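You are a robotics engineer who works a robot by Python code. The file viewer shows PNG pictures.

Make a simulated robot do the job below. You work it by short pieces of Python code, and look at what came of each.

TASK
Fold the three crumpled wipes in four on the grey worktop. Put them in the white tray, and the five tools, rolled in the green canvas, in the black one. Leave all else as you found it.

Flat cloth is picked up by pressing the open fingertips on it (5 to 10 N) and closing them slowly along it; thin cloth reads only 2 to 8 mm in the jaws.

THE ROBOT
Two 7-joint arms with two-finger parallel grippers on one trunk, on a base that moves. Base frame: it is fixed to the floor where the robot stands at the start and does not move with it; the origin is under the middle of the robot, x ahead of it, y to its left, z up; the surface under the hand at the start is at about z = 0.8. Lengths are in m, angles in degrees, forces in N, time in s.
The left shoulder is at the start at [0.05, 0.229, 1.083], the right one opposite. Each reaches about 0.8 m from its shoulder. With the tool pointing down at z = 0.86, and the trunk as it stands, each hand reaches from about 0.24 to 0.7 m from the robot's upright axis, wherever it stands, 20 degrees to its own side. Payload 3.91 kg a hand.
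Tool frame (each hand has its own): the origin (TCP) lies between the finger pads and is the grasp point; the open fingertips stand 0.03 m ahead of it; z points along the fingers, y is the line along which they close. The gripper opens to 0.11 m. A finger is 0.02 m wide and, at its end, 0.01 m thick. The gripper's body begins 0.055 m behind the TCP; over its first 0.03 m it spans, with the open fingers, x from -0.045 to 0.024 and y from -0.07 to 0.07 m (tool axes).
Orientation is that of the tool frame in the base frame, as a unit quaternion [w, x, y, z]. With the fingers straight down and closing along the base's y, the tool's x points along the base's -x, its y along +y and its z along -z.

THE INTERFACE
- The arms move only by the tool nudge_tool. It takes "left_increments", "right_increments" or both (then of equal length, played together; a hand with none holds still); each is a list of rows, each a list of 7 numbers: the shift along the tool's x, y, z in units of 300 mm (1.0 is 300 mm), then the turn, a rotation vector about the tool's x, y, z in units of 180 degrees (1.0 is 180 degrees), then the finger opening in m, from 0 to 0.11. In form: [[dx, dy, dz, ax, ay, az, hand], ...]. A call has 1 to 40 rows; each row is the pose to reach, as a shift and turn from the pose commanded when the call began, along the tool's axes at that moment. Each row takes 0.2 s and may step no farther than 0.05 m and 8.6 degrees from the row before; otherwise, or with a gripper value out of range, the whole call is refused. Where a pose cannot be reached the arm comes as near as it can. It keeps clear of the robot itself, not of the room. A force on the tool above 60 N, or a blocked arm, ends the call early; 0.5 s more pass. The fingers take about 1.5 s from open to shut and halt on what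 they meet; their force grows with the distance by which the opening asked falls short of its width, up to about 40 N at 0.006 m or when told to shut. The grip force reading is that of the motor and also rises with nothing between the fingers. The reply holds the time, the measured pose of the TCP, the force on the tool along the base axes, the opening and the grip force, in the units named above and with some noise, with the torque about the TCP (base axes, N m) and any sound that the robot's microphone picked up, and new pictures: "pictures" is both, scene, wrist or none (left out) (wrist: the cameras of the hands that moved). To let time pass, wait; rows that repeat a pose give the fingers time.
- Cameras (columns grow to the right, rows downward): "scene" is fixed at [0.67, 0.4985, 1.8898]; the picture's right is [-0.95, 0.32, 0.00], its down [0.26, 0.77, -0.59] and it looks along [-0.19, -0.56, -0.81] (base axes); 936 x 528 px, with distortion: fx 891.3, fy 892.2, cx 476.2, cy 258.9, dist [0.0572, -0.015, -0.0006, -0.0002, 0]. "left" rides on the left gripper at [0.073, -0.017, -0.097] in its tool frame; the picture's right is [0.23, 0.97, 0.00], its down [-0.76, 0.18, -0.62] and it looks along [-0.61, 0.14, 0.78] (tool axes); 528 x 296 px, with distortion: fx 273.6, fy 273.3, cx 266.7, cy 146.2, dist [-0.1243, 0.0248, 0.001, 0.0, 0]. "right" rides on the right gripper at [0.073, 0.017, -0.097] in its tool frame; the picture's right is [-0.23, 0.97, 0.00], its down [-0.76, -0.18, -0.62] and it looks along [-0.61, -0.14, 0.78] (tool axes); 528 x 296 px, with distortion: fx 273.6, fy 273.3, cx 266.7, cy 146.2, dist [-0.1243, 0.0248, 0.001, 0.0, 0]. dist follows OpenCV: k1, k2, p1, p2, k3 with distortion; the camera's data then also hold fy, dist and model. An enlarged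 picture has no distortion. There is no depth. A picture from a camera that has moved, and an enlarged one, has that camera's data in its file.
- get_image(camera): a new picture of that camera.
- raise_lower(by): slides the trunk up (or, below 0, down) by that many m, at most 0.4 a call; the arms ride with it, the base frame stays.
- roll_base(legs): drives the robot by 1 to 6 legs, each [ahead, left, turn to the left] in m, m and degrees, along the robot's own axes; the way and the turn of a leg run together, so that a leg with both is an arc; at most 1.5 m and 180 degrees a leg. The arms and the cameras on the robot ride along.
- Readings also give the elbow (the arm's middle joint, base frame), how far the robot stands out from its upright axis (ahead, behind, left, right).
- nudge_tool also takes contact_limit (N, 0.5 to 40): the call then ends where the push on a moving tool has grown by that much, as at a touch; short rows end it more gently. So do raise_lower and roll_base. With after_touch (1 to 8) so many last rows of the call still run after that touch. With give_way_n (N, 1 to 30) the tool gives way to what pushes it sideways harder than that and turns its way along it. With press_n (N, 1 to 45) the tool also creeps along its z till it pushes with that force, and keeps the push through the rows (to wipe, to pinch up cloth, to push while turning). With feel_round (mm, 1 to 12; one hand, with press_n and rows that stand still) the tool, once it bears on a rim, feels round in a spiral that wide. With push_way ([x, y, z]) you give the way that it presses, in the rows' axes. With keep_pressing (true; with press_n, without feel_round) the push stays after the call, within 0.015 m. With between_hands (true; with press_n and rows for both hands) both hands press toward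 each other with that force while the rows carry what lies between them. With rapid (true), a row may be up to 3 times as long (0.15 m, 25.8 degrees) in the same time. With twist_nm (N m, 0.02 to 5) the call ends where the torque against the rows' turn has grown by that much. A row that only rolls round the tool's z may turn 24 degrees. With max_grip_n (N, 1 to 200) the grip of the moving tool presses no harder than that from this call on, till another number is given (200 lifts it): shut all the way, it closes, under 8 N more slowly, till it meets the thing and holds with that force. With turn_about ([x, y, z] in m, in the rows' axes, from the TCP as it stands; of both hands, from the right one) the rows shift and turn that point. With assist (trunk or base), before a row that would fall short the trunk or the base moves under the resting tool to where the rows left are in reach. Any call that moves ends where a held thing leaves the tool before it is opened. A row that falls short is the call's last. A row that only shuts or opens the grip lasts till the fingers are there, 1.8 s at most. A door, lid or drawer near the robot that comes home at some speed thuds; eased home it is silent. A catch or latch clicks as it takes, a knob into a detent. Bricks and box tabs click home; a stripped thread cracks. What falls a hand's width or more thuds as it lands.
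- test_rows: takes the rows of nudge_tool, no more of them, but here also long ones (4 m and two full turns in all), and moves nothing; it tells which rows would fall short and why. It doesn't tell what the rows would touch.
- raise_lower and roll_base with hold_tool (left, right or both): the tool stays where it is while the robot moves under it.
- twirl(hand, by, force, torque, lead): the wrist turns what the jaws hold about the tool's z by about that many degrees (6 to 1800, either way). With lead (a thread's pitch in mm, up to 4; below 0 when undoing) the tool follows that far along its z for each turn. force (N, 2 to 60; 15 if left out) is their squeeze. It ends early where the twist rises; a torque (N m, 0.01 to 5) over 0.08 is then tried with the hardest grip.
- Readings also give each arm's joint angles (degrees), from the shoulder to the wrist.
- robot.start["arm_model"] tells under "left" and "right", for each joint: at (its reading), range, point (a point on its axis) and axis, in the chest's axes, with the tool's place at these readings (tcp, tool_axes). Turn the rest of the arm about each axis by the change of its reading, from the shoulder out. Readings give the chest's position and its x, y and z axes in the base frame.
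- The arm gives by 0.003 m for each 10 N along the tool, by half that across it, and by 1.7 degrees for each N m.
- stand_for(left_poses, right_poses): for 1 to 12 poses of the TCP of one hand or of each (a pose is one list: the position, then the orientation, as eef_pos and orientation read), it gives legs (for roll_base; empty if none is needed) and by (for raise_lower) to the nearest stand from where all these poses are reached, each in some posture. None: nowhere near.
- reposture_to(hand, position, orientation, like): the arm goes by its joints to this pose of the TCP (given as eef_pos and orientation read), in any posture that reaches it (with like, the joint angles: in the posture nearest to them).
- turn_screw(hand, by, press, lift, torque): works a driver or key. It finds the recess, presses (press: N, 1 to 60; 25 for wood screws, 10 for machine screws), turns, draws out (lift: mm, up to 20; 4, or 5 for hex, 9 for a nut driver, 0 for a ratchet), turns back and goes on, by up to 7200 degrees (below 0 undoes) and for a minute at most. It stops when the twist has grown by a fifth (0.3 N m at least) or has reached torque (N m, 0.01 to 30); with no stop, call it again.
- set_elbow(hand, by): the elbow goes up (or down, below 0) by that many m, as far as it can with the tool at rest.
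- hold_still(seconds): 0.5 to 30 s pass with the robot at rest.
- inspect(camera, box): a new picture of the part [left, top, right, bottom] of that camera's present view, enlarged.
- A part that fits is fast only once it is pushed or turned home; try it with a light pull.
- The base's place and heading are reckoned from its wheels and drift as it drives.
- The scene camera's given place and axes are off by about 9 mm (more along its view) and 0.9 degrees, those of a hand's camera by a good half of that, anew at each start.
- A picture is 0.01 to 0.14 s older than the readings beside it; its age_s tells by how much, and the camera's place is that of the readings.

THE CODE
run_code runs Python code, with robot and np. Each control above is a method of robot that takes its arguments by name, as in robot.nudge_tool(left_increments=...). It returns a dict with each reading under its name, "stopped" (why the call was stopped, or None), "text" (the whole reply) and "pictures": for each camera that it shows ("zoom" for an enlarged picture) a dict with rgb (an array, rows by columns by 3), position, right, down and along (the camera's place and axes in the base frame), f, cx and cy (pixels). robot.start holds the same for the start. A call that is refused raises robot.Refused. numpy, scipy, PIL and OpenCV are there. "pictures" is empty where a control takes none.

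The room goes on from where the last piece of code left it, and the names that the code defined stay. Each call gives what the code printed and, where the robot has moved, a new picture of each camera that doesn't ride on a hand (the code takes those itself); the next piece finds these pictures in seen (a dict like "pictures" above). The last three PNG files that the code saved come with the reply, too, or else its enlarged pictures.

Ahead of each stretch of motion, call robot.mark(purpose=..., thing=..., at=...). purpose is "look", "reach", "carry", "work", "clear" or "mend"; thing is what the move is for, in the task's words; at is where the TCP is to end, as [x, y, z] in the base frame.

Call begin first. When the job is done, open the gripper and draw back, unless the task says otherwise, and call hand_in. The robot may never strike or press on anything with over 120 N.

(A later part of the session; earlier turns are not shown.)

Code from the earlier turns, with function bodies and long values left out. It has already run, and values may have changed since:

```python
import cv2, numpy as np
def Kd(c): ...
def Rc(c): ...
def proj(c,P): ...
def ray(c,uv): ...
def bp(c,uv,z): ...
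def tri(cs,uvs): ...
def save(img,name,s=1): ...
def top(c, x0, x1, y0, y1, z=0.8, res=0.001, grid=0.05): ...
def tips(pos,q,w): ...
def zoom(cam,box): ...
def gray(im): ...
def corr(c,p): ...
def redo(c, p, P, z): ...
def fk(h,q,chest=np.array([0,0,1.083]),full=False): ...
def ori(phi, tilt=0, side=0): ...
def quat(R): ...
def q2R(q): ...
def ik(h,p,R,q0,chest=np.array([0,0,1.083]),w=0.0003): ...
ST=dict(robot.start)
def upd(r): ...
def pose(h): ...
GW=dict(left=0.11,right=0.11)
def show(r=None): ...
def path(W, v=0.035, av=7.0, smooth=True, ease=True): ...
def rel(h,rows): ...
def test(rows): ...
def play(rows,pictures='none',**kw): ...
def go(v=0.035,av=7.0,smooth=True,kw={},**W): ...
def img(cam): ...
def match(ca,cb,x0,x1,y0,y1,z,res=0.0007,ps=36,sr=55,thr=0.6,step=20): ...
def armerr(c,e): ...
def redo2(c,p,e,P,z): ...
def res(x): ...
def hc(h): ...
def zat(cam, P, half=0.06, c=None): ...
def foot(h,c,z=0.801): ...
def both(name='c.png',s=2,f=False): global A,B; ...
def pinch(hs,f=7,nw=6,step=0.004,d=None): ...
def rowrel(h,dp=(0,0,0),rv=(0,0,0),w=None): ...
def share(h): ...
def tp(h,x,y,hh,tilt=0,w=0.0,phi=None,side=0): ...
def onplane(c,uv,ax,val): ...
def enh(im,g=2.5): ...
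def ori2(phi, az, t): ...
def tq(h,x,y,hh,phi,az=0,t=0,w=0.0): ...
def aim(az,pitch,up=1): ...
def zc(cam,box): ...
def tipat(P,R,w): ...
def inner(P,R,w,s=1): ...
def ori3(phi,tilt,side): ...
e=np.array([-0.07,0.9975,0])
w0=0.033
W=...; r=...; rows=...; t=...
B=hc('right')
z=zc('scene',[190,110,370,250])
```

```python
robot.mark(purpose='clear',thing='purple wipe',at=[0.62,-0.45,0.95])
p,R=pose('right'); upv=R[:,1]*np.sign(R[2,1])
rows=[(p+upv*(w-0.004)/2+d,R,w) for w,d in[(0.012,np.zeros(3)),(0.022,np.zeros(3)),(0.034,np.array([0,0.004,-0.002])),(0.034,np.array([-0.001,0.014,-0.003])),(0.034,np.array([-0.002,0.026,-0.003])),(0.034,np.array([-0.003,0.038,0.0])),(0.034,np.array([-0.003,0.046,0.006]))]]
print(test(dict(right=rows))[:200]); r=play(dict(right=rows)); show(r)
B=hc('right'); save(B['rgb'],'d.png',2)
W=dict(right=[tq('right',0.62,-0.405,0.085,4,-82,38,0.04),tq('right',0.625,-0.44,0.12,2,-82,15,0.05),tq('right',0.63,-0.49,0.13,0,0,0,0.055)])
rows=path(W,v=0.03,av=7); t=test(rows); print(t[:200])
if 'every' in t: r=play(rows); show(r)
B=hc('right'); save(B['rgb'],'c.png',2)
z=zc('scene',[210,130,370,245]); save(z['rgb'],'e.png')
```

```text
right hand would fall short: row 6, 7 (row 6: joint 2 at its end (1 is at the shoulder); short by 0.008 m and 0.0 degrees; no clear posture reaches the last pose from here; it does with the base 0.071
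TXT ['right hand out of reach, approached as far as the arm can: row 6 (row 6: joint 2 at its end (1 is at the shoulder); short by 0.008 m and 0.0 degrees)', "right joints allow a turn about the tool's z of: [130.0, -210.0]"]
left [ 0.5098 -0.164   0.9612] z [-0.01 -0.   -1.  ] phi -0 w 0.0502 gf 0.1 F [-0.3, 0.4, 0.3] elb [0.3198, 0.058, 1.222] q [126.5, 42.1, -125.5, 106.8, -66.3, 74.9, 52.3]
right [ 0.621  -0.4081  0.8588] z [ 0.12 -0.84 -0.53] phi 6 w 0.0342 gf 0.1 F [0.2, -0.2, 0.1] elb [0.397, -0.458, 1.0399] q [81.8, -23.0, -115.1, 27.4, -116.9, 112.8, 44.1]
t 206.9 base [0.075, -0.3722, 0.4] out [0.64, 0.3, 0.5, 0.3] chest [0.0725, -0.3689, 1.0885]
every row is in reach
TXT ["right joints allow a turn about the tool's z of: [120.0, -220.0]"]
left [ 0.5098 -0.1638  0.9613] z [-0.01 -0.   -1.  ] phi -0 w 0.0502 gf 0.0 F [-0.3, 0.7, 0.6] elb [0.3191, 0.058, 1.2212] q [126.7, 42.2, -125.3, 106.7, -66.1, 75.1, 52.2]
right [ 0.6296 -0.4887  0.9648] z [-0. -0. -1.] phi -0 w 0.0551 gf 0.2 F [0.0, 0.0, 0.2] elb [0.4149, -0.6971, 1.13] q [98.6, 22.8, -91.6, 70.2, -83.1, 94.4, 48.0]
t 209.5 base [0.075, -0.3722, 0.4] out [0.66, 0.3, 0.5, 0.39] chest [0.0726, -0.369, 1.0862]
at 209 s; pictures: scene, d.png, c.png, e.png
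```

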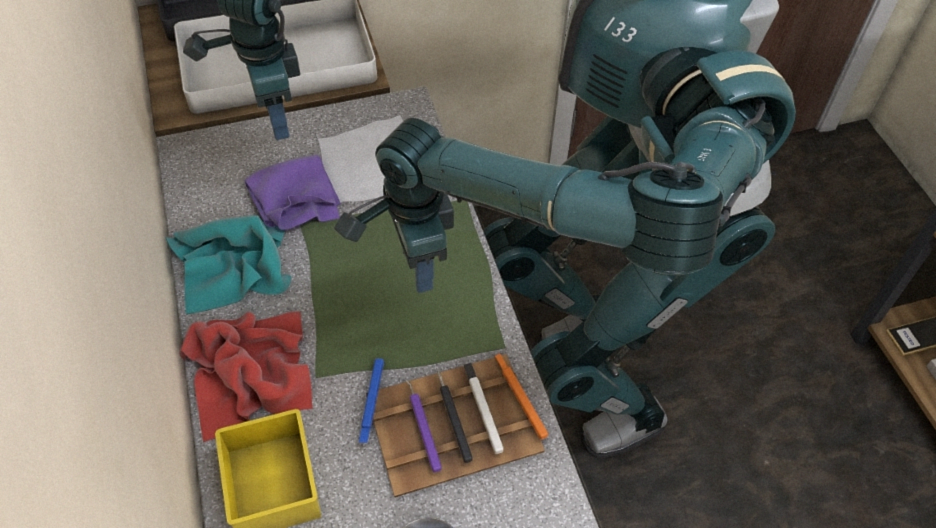

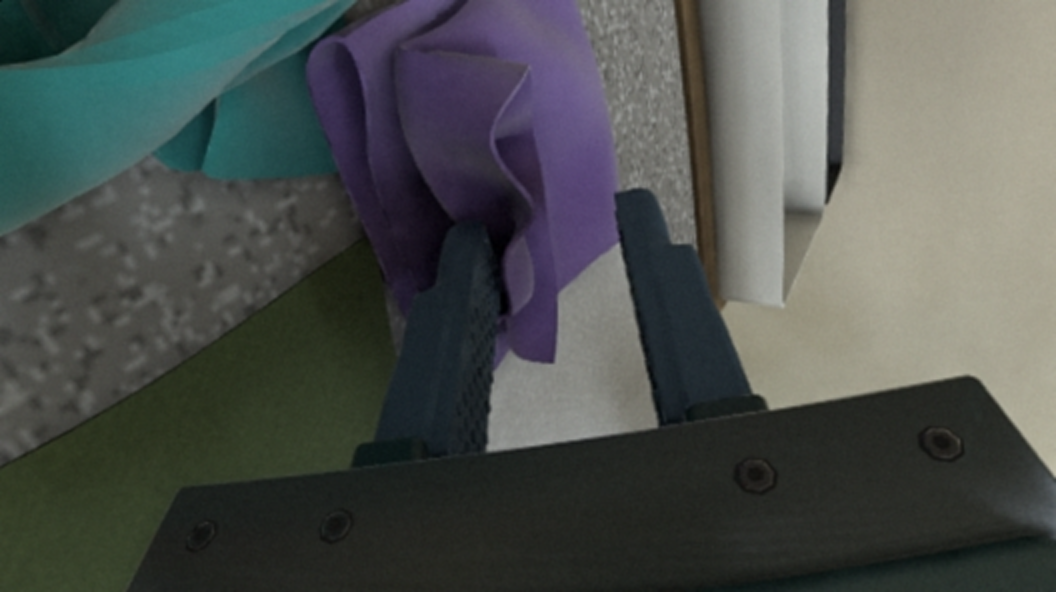

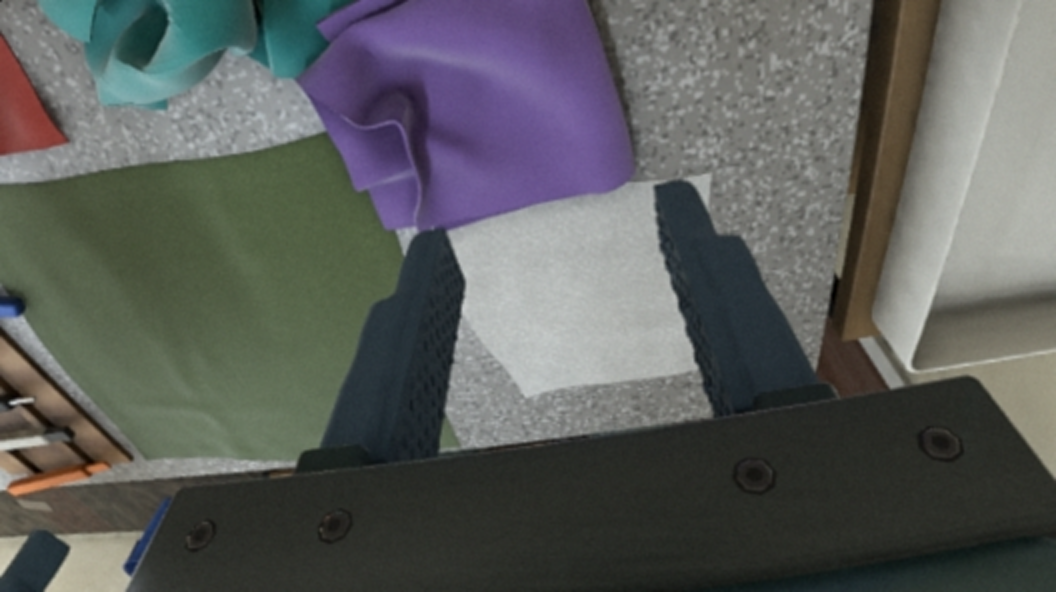

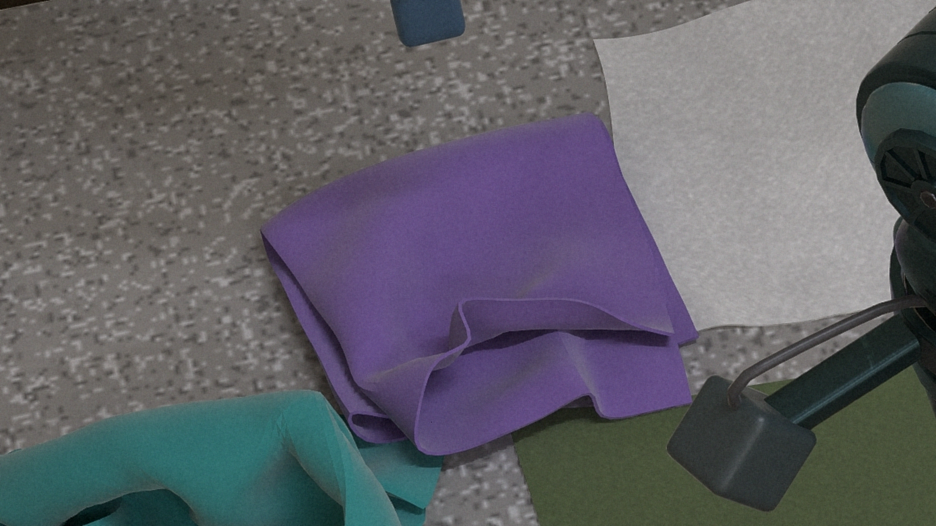

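```python
b=zc('right',[130,0,340,125]); save(np.clip(b['rgb']*1.2,0,255).astype(np.uint8),'c.png',2)
save(np.hstack([top(c,0.54,0.74,-0.58,-0.35,zz,0.0004,0.02) for c,zz in((z,0.803),(B,0.807))]),'t.png')
print(tri([z,B],[[462,302],[201,62]])); print(tri([z,B],[[598,114],[316,82]])); print(tri([z,B],[[690,405],[193,114]]))
```

```text
(array([ 0.6379, -0.4257,  0.8326]), [array([ 4.9, -3. ]), array([-1.1, -2. ])])
(array([ 0.5764, -0.5241,  0.7995]), [array([-3.1,  3.6]), array([0.9, 1.4])])
(array([ 0.5739, -0.385 ,  0.8021]), [array([ 4.5, -3.8]), array([-1. , -1.5])])
at 209 s; pictures: c.png, t.png
```

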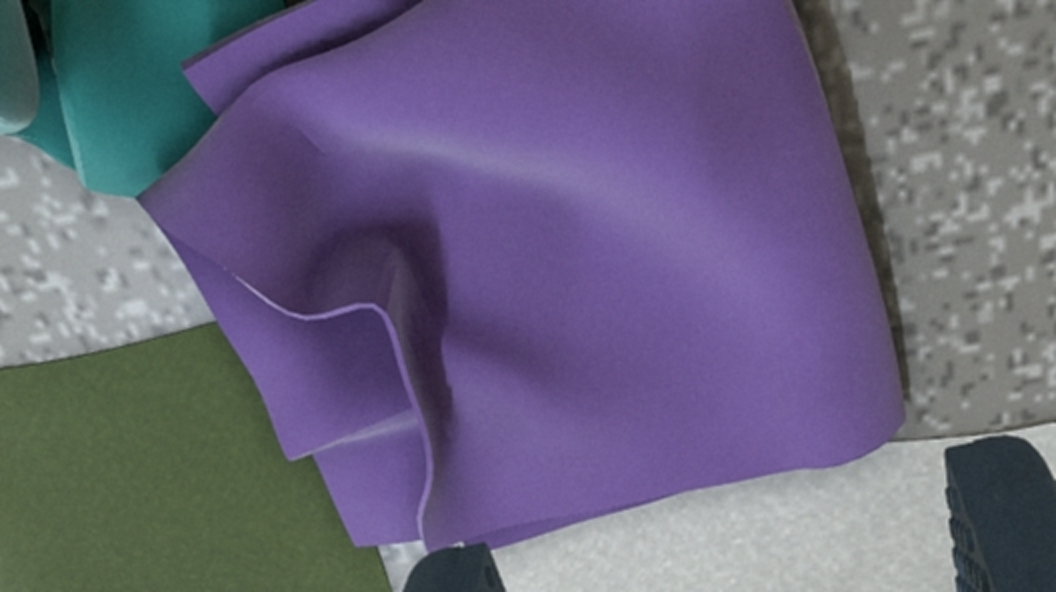

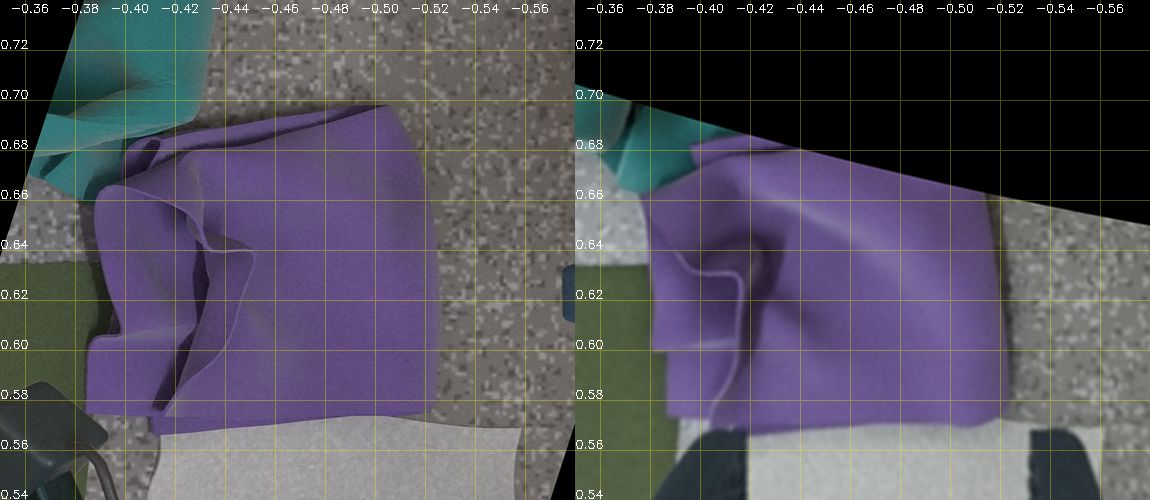

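```python
robot.mark(purpose='work',thing='purple wipe',at=[0.627,-0.408,0.84])
r=go(v=0.018,right=[tq('right',0.628,-0.448,0.05,0,0,0,0.0),tq('right',0.628,-0.432,0.024,0,0,0,0.0),tq('right',0.628,-0.412,0.014,0,0,0,0.0),tq('right',0.628,-0.408,0.008,0,0,0,0.0)])
r=upd(robot.nudge_tool(right_increments=[rowrel('right')]*7,press_n=6,pictures='none')); print(pose('right')[0],ST['right_wrist_force'])
robot.mark(purpose='reach',thing='purple wipe',at=[0.635,-0.51,0.88])
r=go(v=0.025,right=[tq('right',0.63,-0.415,0.045,0,0,0,0.01),tq('right',0.634,-0.47,0.065,0,0,0,0.035),tq('right',0.636,-0.512,0.06,3,90,3,0.05)])
B=hc('right'); save(foot('right',B,0.806),'c.png',2)
z=zc('scene',[210,130,370,245]); save(z['rgb'],'e.png')
```

```text
TXT ["right joints allow a turn about the tool's z of: [120.0, -220.0]"]
left [ 0.5098 -0.164   0.9613] z [-0.01 -0.   -1.  ] phi -0 w 0.0502 gf 0.0 F [-0.4, 0.7, 0.7] elb [0.3191, 0.058, 1.2212] q [126.7, 42.1, -125.4, 106.8, -66.1, 75.1, 52.2]
right [ 0.6292 -0.4086  0.841 ] z [-0. -0. -1.] phi -0 w 0.0 gf 30.7 F [-0.3, 0.1, 0.5] elb [0.432, -0.6319, 1.068] q [87.0, 10.3, -96.0, 62.2, -89.5, 83.2, 52.8]
t 211.9 base [0.075, -0.3722, 0.4] out [0.66, 0.3, 0.5, 0.33] chest [0.0726, -0.3692, 1.0862]
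[ 0.6295 -0.4085  0.8391] [-1.0, -0.5, 5.5]
TXT ["right joints allow a turn about the tool's z of: [130.0, -210.0]"]
left [ 0.5098 -0.164   0.9614] z [-0.01 -0.   -1.  ] phi -0 w 0.0502 gf 0.0 F [-0.2, 0.6, 0.4] elb [0.319, 0.0582, 1.2208] q [126.7, 42.2, -125.3, 106.7, -66.1, 75.1, 52.2]
right [ 0.6351 -0.5135  0.8906] z [ 0.01  0.05 -1.  ] phi 3 w 0.0496 gf 0.0 F [-0.2, 0.3, 0.2] elb [0.4081, -0.723, 1.0901] q [90.8, 27.8, -92.6, 72.7, -86.8, 85.6, 41.9]
t 215.6 base [0.075, -0.3722, 0.4] out [0.66, 0.3, 0.5, 0.42] chest [0.0726, -0.3693, 1.0862]
at 216 s; pictures: scene, c.png, e.png
```

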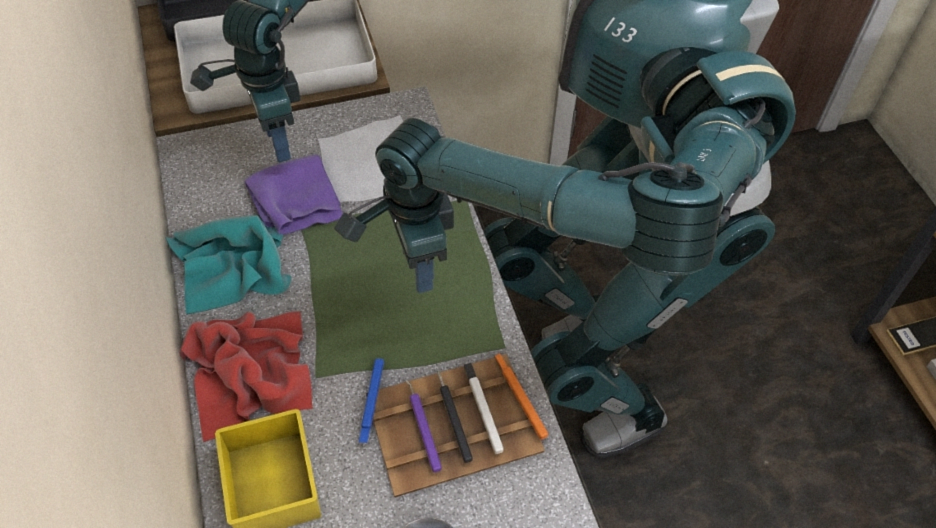

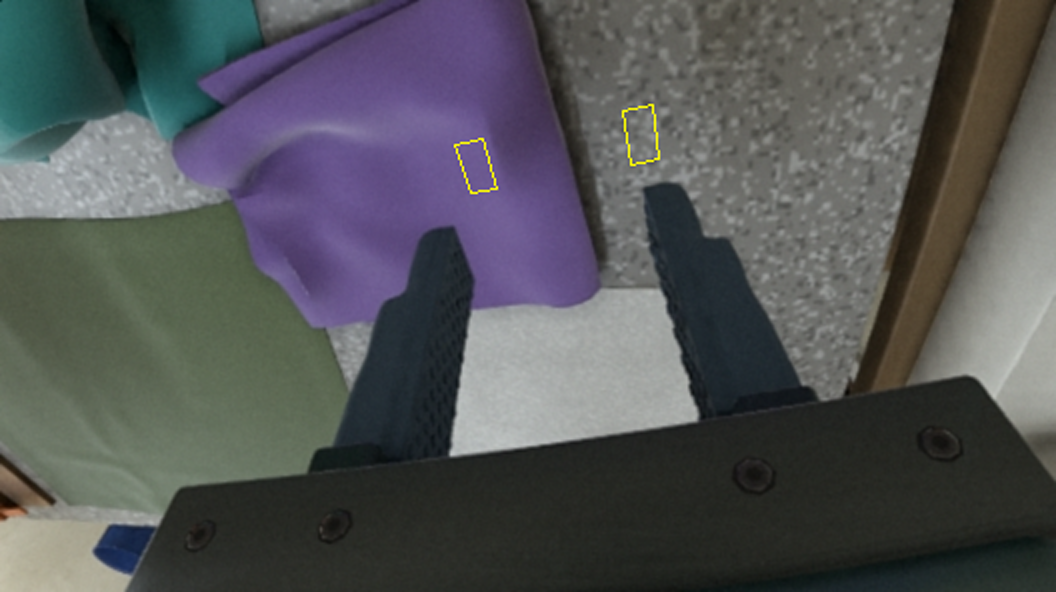

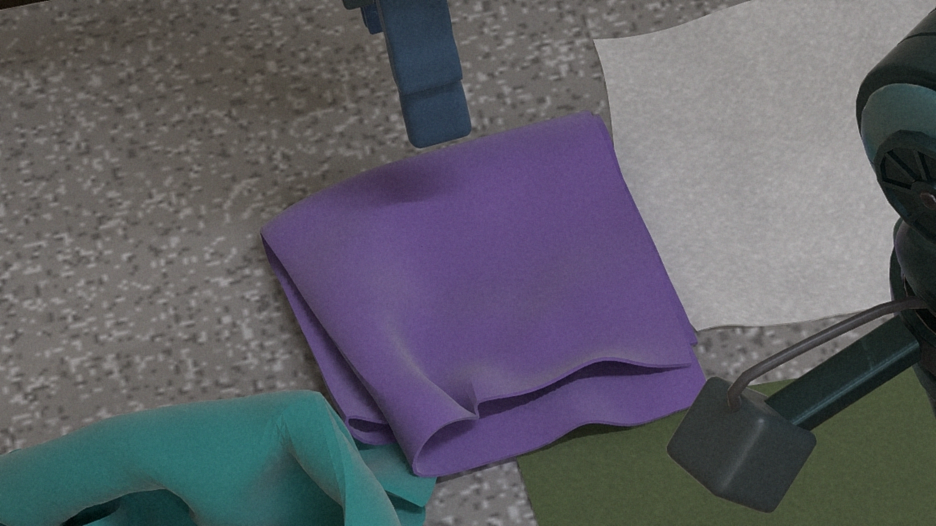

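```python
zt=zc('scene',[130,0,400,140]); print(bp(zt,[[845,222],[190,343],[156,104],[774,5]],0.85))
robot.mark(purpose='reach',thing='purple wipe',at=[0.632,-0.51,0.836])
r=go(v=0.02,right=[tq('right',0.632,-0.507,0.01,3,90,5,0.04)])
r=upd(robot.nudge_tool(right_increments=[rowrel('right')]*6+[rowrel('right',dp=(0,0.0002*i,0),w=w) for i,w in enumerate((0.035,0.03,0.025,0.02,0.015))],press_n=6,pictures='none')); GW['right']=0.015
print(ST['t'],ST['right_wrist_force'],ST['right_ft_torque'],share('right'),pose('right')[0],ST['right_grip_width'])
B=hc('right'); save(B['rgb'],'c.png',2)
z=zc('scene',[210,130,370,245]); save(z['rgb'],'e.png')
```

```text
[[ 0.4412 -0.6641  0.85  ]
 [ 0.7533 -0.6755  0.85  ]
 [ 0.7451 -0.8529  0.85  ]
 [ 0.4329 -0.8364  0.85  ]]
TXT ["right joints allow a turn about the tool's z of: [130.0, -210.0]"]
left [ 0.5098 -0.164   0.9614] z [-0.01 -0.   -1.  ] phi -0 w 0.0502 gf 0.0 F [-0.5, 0.7, 0.2] elb [0.319, 0.0582, 1.2208] q [126.7, 42.1, -125.4, 106.7, -66.1, 75.1, 52.2]
right [ 0.6321 -0.5105  0.8434] z [-0.    0.08 -1.  ] phi 3 w 0.0397 gf 0.2 F [-0.3, 0.2, 0.2] elb [0.4079, -0.7231, 1.0652] q [86.0, 27.9, -93.4, 72.3, -88.3, 80.6, 41.4]
t 216.8 base [0.075, -0.3722, 0.4] out [0.66, 0.3, 0.5, 0.42] chest [0.0726, -0.3692, 1.0862]
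220.6 [-0.4, -0.4, 1.4] [-0.02, -0.06, 0.0] [ 0.0514 -0.0057] [ 0.6327 -0.5088  0.8376] 0.0145
at 221 s; pictures: scene, c.png, e.png
```

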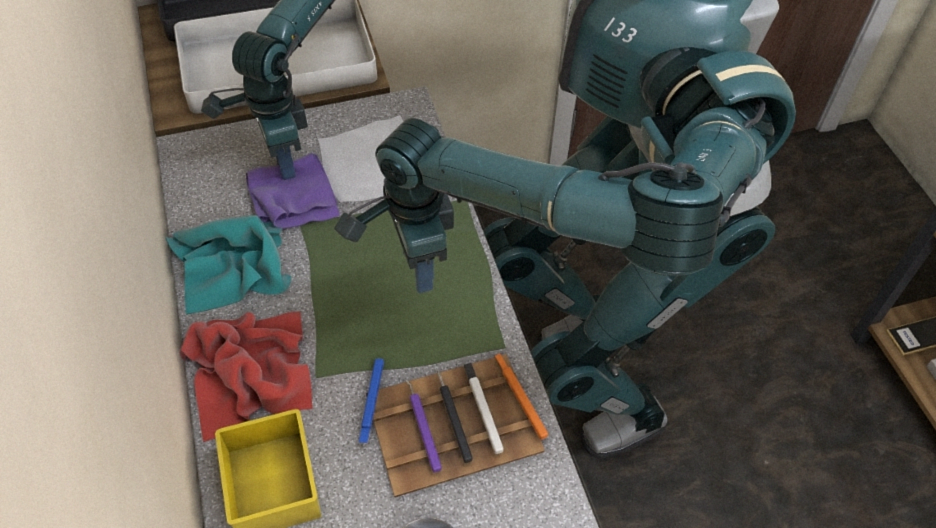

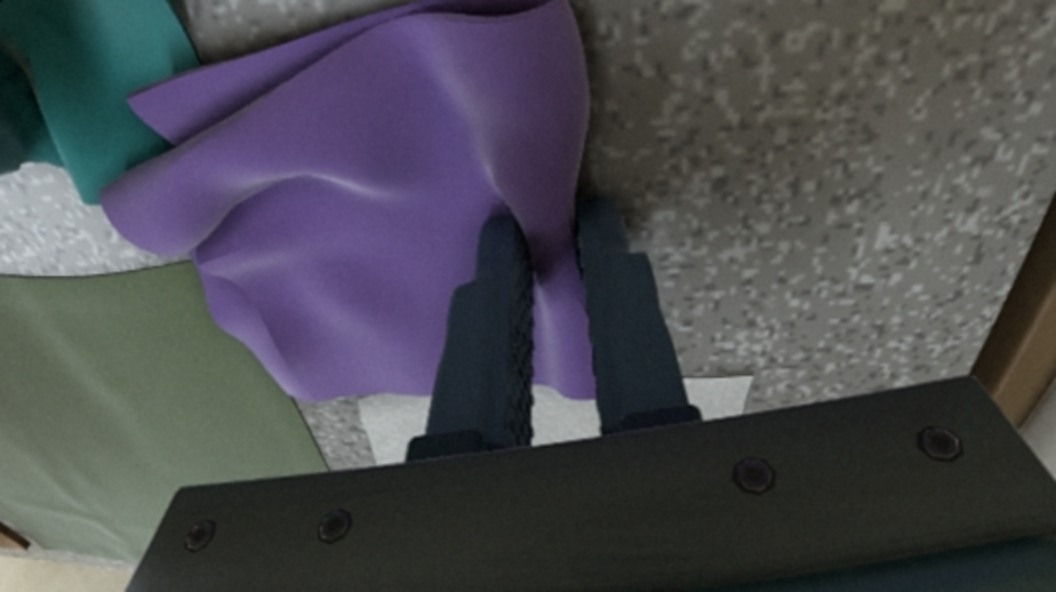

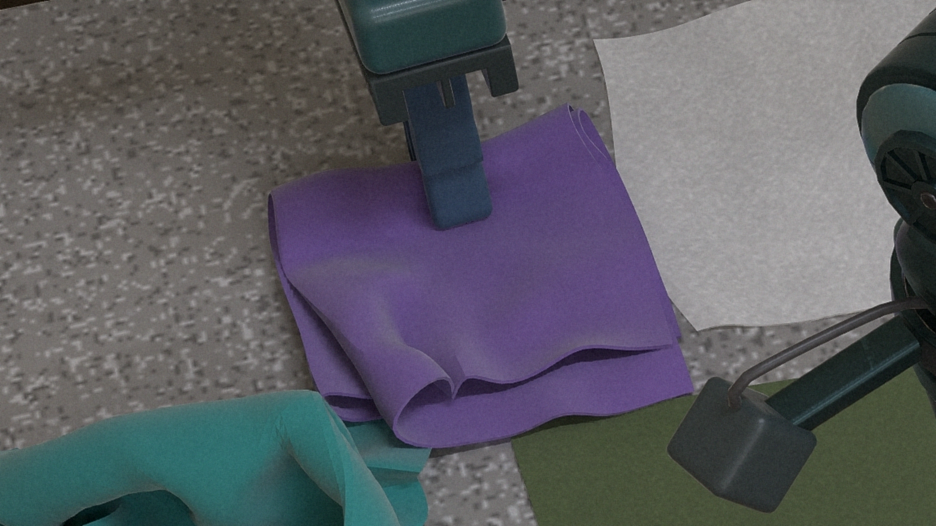

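```python
r=upd(robot.nudge_tool(right_increments=[rowrel('right',dp=(0,0.0001*i,0),w=w) for i,w in enumerate((0.008,0.0,0.0,0.0))],press_n=4,pictures='none')); GW['right']=0.0; show(r)
if ST['right_grip_width']>0.002:
    robot.mark(purpose='carry',thing='purple wipe',at=[0.67,-0.815,0.845])
    W=dict(right=[tp('right',0.640,-0.545,0.028,0,phi=2,side=14),tp('right',0.652,-0.61,0.062,0,phi=0,side=26),tp('right',0.662,-0.675,0.078,2,phi=-1,side=26),tp('right',0.668,-0.725,0.066,4,phi=-2,side=22)])
    rows=path(W,v=0.016,av=5); t=test(rows); print(t[:200])
    if 'every' in t: r=play(rows); show(r)
B=hc('right'); save(B['rgb'],'c.png',2)
z=zc('scene',[150,20,370,190]); save(z['rgb'],'e.png')
```

```text
TXT ["right joints allow a turn about the tool's z of: [130.0, -210.0]"]
left [ 0.5095 -0.164   0.9615] z [-0.01 -0.   -1.  ] phi -0 w 0.0502 gf 0.1 F [-0.3, 0.6, 0.5] elb [0.319, 0.0582, 1.2208] q [126.7, 42.1, -125.4, 106.7, -66.1, 75.1, 52.2]
right [ 0.6328 -0.5086  0.8374] z [ 0.    0.09 -1.  ] phi 3 w 0.0035 gf 40.7 F [-0.5, 0.0, 4.1] elb [0.4071, -0.723, 1.061] q [85.2, 27.8, -93.3, 72.1, -88.7, 79.5, 41.5]
t 221.9 base [0.075, -0.3722, 0.4] out [0.66, 0.3, 0.5, 0.42] chest [0.0723, -0.3692, 1.0862]
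every row is in reach
TXT ["right joints allow a turn about the tool's z of: [170.0, -170.0]"]
left [ 0.5098 -0.164   0.9613] z [-0.01 -0.   -1.  ] phi -0 w 0.0502 gf 0.0 F [-0.8, 0.4, 0.4] elb [0.319, 0.0582, 1.2208] q [126.7, 42.2, -125.4, 106.7, -66.1, 75.1, 52.2]
right [ 0.6666 -0.7361  0.8959] z [ 0.07  0.37 -0.93] phi -3 w 0.0035 gf 40.4 F [0.1, 0.4, 0.1] elb [0.353, -0.807, 1.0671] q [84.4, 46.4, -81.1, 50.2, -74.6, 85.9, 6.1]
t 225.9 base [0.075, -0.3722, 0.4] out [0.68, 0.3, 0.5, 0.5] chest [0.0726, -0.3692, 1.0862]
at 226 s; pictures: scene, c.png, e.png
```

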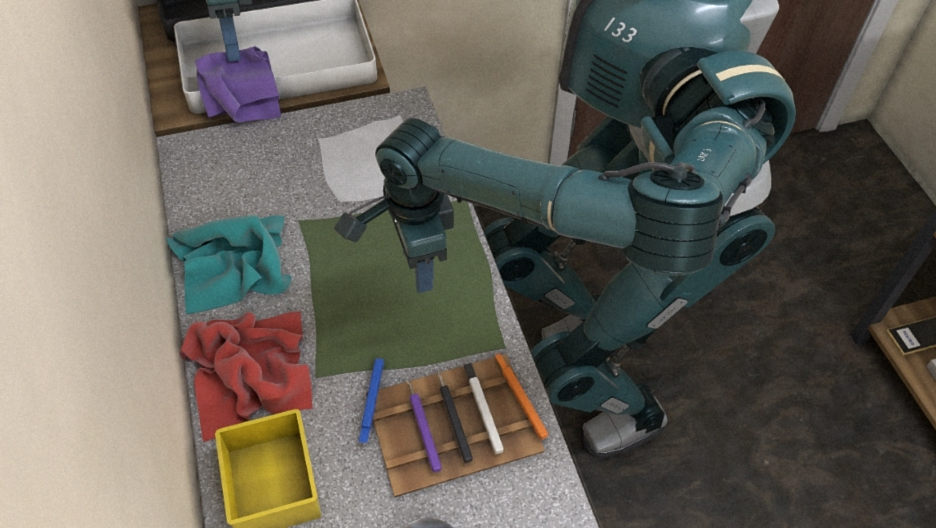

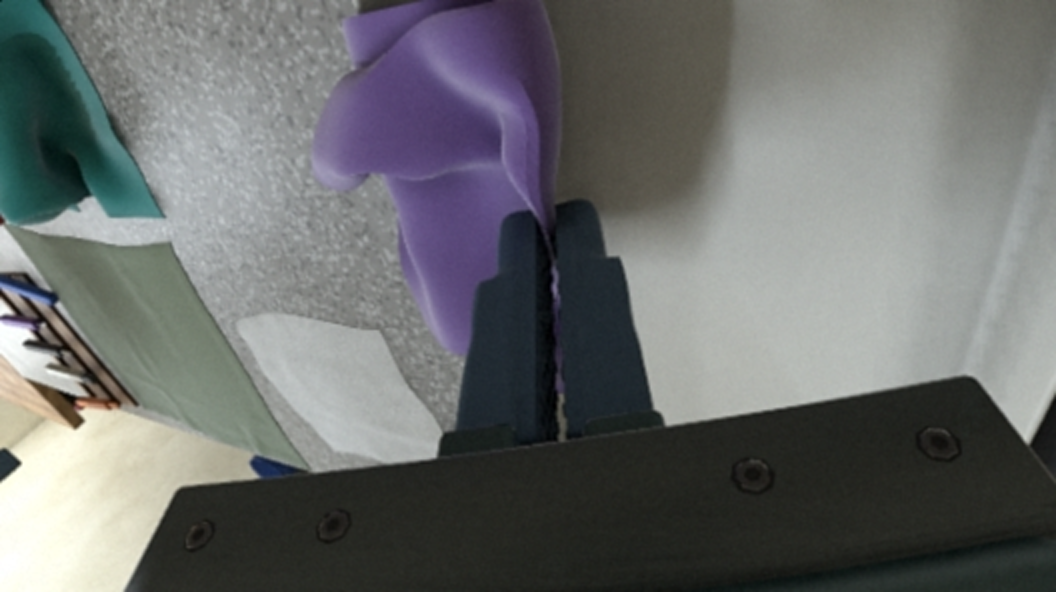

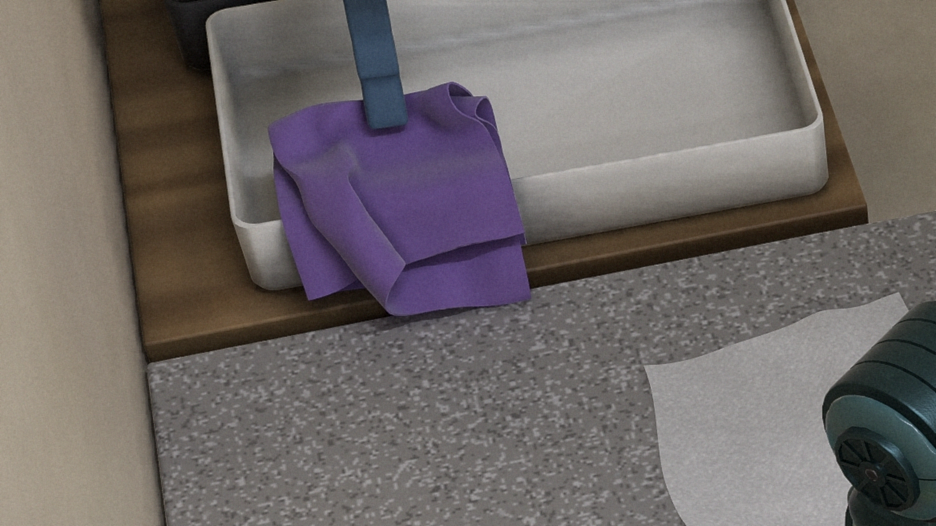

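```python
robot.mark(purpose='carry',thing='purple wipe',at=[0.668,-0.815,0.845])
W=dict(right=[tp('right',0.669,-0.765,0.046,4,phi=-2,side=17),tp('right',0.669,-0.795,0.027,4,phi=-2,side=12),tp('right',0.669,-0.812,0.014,4,phi=-2,side=8)])
rows=path(W,v=0.012,av=5); t=test(rows); print(t[:300])
if 'every' in t: r=play(rows); show(r)
B=hc('right'); save(B['rgb'],'c.png',2)
z=zc('scene',[150,0,370,150]); save(z['rgb'],'e.png')
```

```text
every row is in reach
TXT ["right joints allow a turn about the tool's z of: [170.0, -170.0]"]
left [ 0.5098 -0.164   0.9614] z [-0.01 -0.   -1.  ] phi -0 w 0.0502 gf 0.0 F [-0.6, 0.2, 0.8] elb [0.319, 0.0582, 1.2208] q [126.7, 42.2, -125.4, 106.7, -66.1, 75.1, 52.2]
right [ 0.6668 -0.8156  0.8474] z [ 0.07  0.14 -0.99] phi -3 w 0.0035 gf 39.7 F [0.0, 0.4, 0.5] elb [0.3571, -0.801, 1.0591] q [83.0, 45.0, -86.1, 40.6, -84.0, 82.4, -2.7]
t 228.7 base [0.075, -0.3722, 0.4] out [0.68, 0.3, 0.5, 0.52] chest [0.0726, -0.3692, 1.0862]
at 229 s; pictures: scene, c.png, e.png
```

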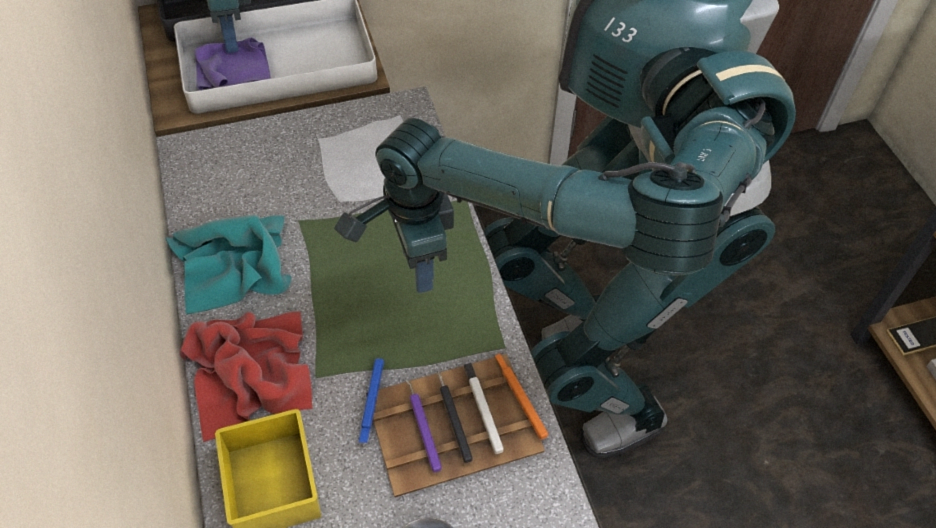

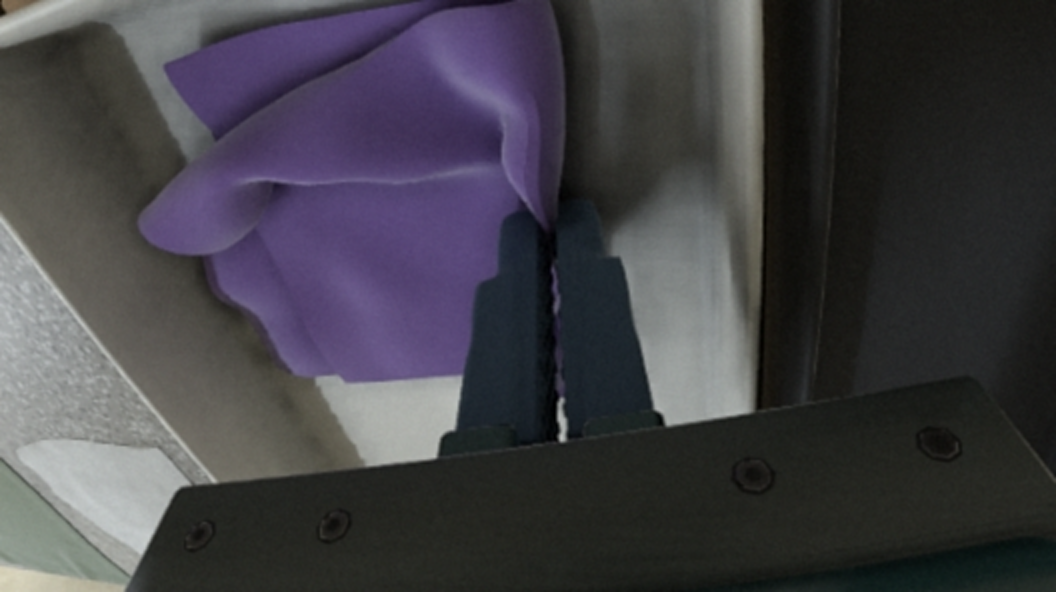

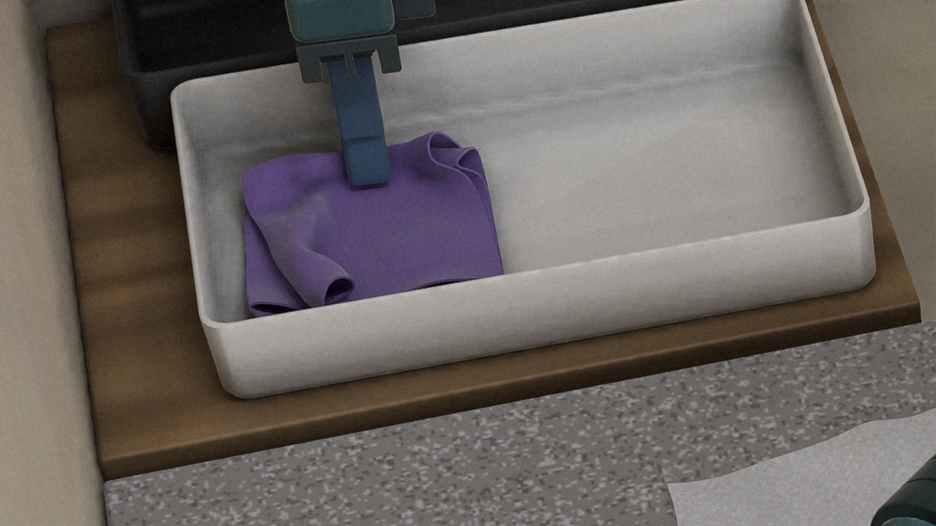

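```python
robot.mark(purpose='clear',thing='purple wipe',at=[0.66,-0.76,0.92])
r=play(dict(right=[tp('right',0.669,y,h,4,phi=-2,side=s,w=w) for y,h,s,w in[(-0.812,0.014,8,0.01),(-0.809,0.018,7,0.018),(-0.806,0.028,6,0.024),(-0.80,0.045,4,0.024)]]))
r=go(v=0.025,right=[tp('right',0.662,-0.77,0.085,3,phi=-2,side=0,w=0.024),tp('right',0.655,-0.745,0.10,2,phi=-2,side=0,w=0.024)])
B=hc('right'); save(B['rgb'],'c.png',2)
z=zc('scene',[160,10,310,120]); save(z['rgb'],'e.png')
save(np.hstack([top(c,0.58,0.77,-0.86,-0.66,zz,0.0004,0.02) for c,zz in((z,0.81),(B,0.814))]),'t.png')
```

```text
TXT ["right joints allow a turn about the tool's z of: [150.0, -190.0]"]
left [ 0.5098 -0.164   0.9614] z [-0.01 -0.   -1.  ] phi -0 w 0.0502 gf 0.0 F [-0.5, 0.3, 0.6] elb [0.3198, 0.058, 1.221] q [126.7, 42.1, -125.4, 106.7, -66.1, 75.1, 52.2]
right [ 0.6537 -0.746   0.9345] z [ 0.04  0.   -1.  ] phi -2 w 0.0238 gf 0.1 F [-0.1, -0.1, 0.3] elb [0.353, -0.8068, 1.1001] q [93.3, 46.5, -88.3, 61.6, -90.3, 92.5, 17.4]
t 232.2 base [0.075, -0.3722, 0.4] out [0.68, 0.3, 0.5, 0.5] chest [0.0725, -0.3692, 1.0862]
at 232 s; pictures: scene, c.png, e.png, t.png
```

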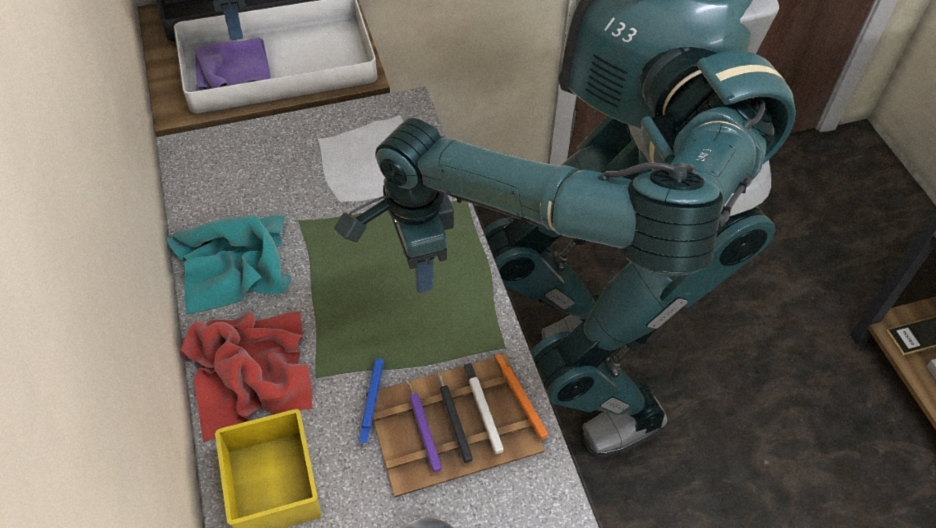

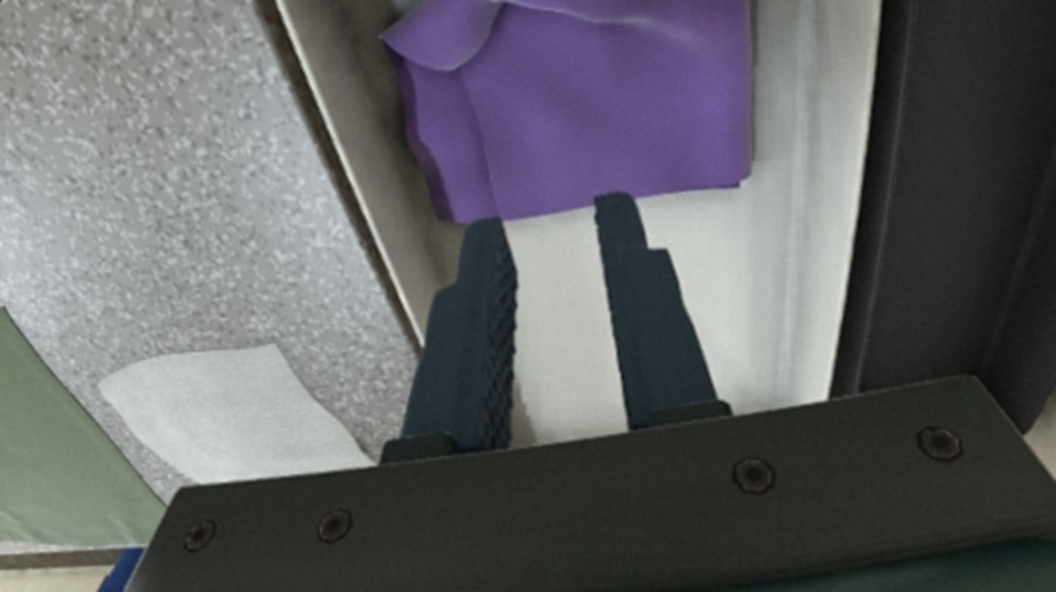

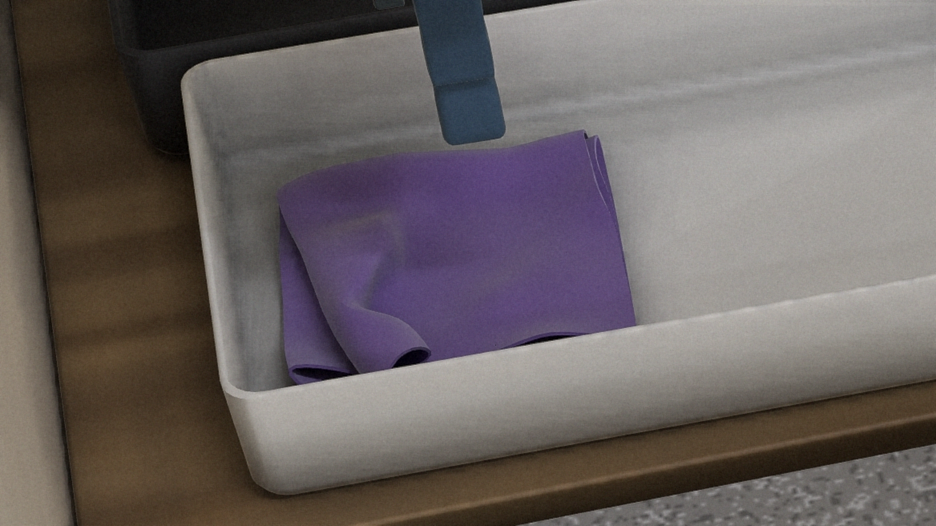

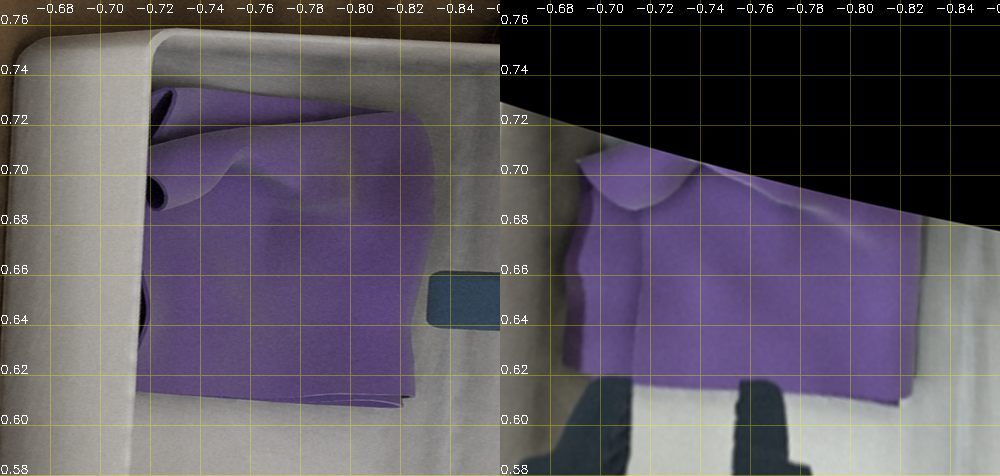

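```python
robot.mark(purpose='work',thing='purple wipe',at=[0.705,-0.718,0.845])
W=dict(right=[tp('right',0.660,-0.722,0.04,5,phi=-2),tp('right',0.670,-0.719,0.019,6,phi=-2),tp('right',0.695,-0.719,0.017,7,phi=-2),tp('right',0.708,-0.719,0.014,7,phi=-2)])
rows=path(W,v=0.014); t=test(rows); print(t[:200])
if 'every' in t:
    r=play(rows)
    r=upd(robot.nudge_tool(right_increments=[rowrel('right')]*6,press_n=4,pictures='none')); print(pose('right')[0],ST['right_wrist_force'])
    robot.mark(purpose='clear',thing='purple wipe',at=[0.68,-0.70,0.94])
    r=go(v=0.03,right=[tp('right',0.703,-0.719,0.06,6,phi=-2),tp('right',0.685,-0.70,0.115,2,phi=-15,w=0.02)])
B=hc('right'); save(B['rgb'],'c.png',2)
z=zc('scene',[160,10,310,120]); save(z['rgb'],'e.png')
z=zc('scene',[140,195,340,325]); save(z['rgb'],'d.png')
```

```text
every row is in reach
[ 0.7045 -0.7185  0.8435] [-0.4, -0.4, 3.8]
TXT ["right joints allow a turn about the tool's z of: [140.0, -200.0]"]
left [ 0.5098 -0.164   0.9614] z [-0.01 -0.   -1.  ] phi -0 w 0.0502 gf 0.1 F [-0.1, 0.7, 0.5] elb [0.3199, 0.0579, 1.222] q [126.6, 42.1, -125.4, 106.8, -66.2, 74.9, 52.3]
right [ 0.6841 -0.7005  0.9457] z [ 0.04 -0.   -1.  ] phi -15 w 0.0197 gf 0.1 F [-0.2, 0.2, -0.1] elb [0.3851, -0.765, 1.1078] q [94.3, 36.6, -88.6, 52.6, -90.5, 93.3, 31.4]
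t 238.2 base [0.075, -0.3722, 0.4] out [0.7, 0.3, 0.5, 0.45] chest [0.0724, -0.369, 1.0881]
at 238 s; pictures: scene, c.png, e.png, d.png
```

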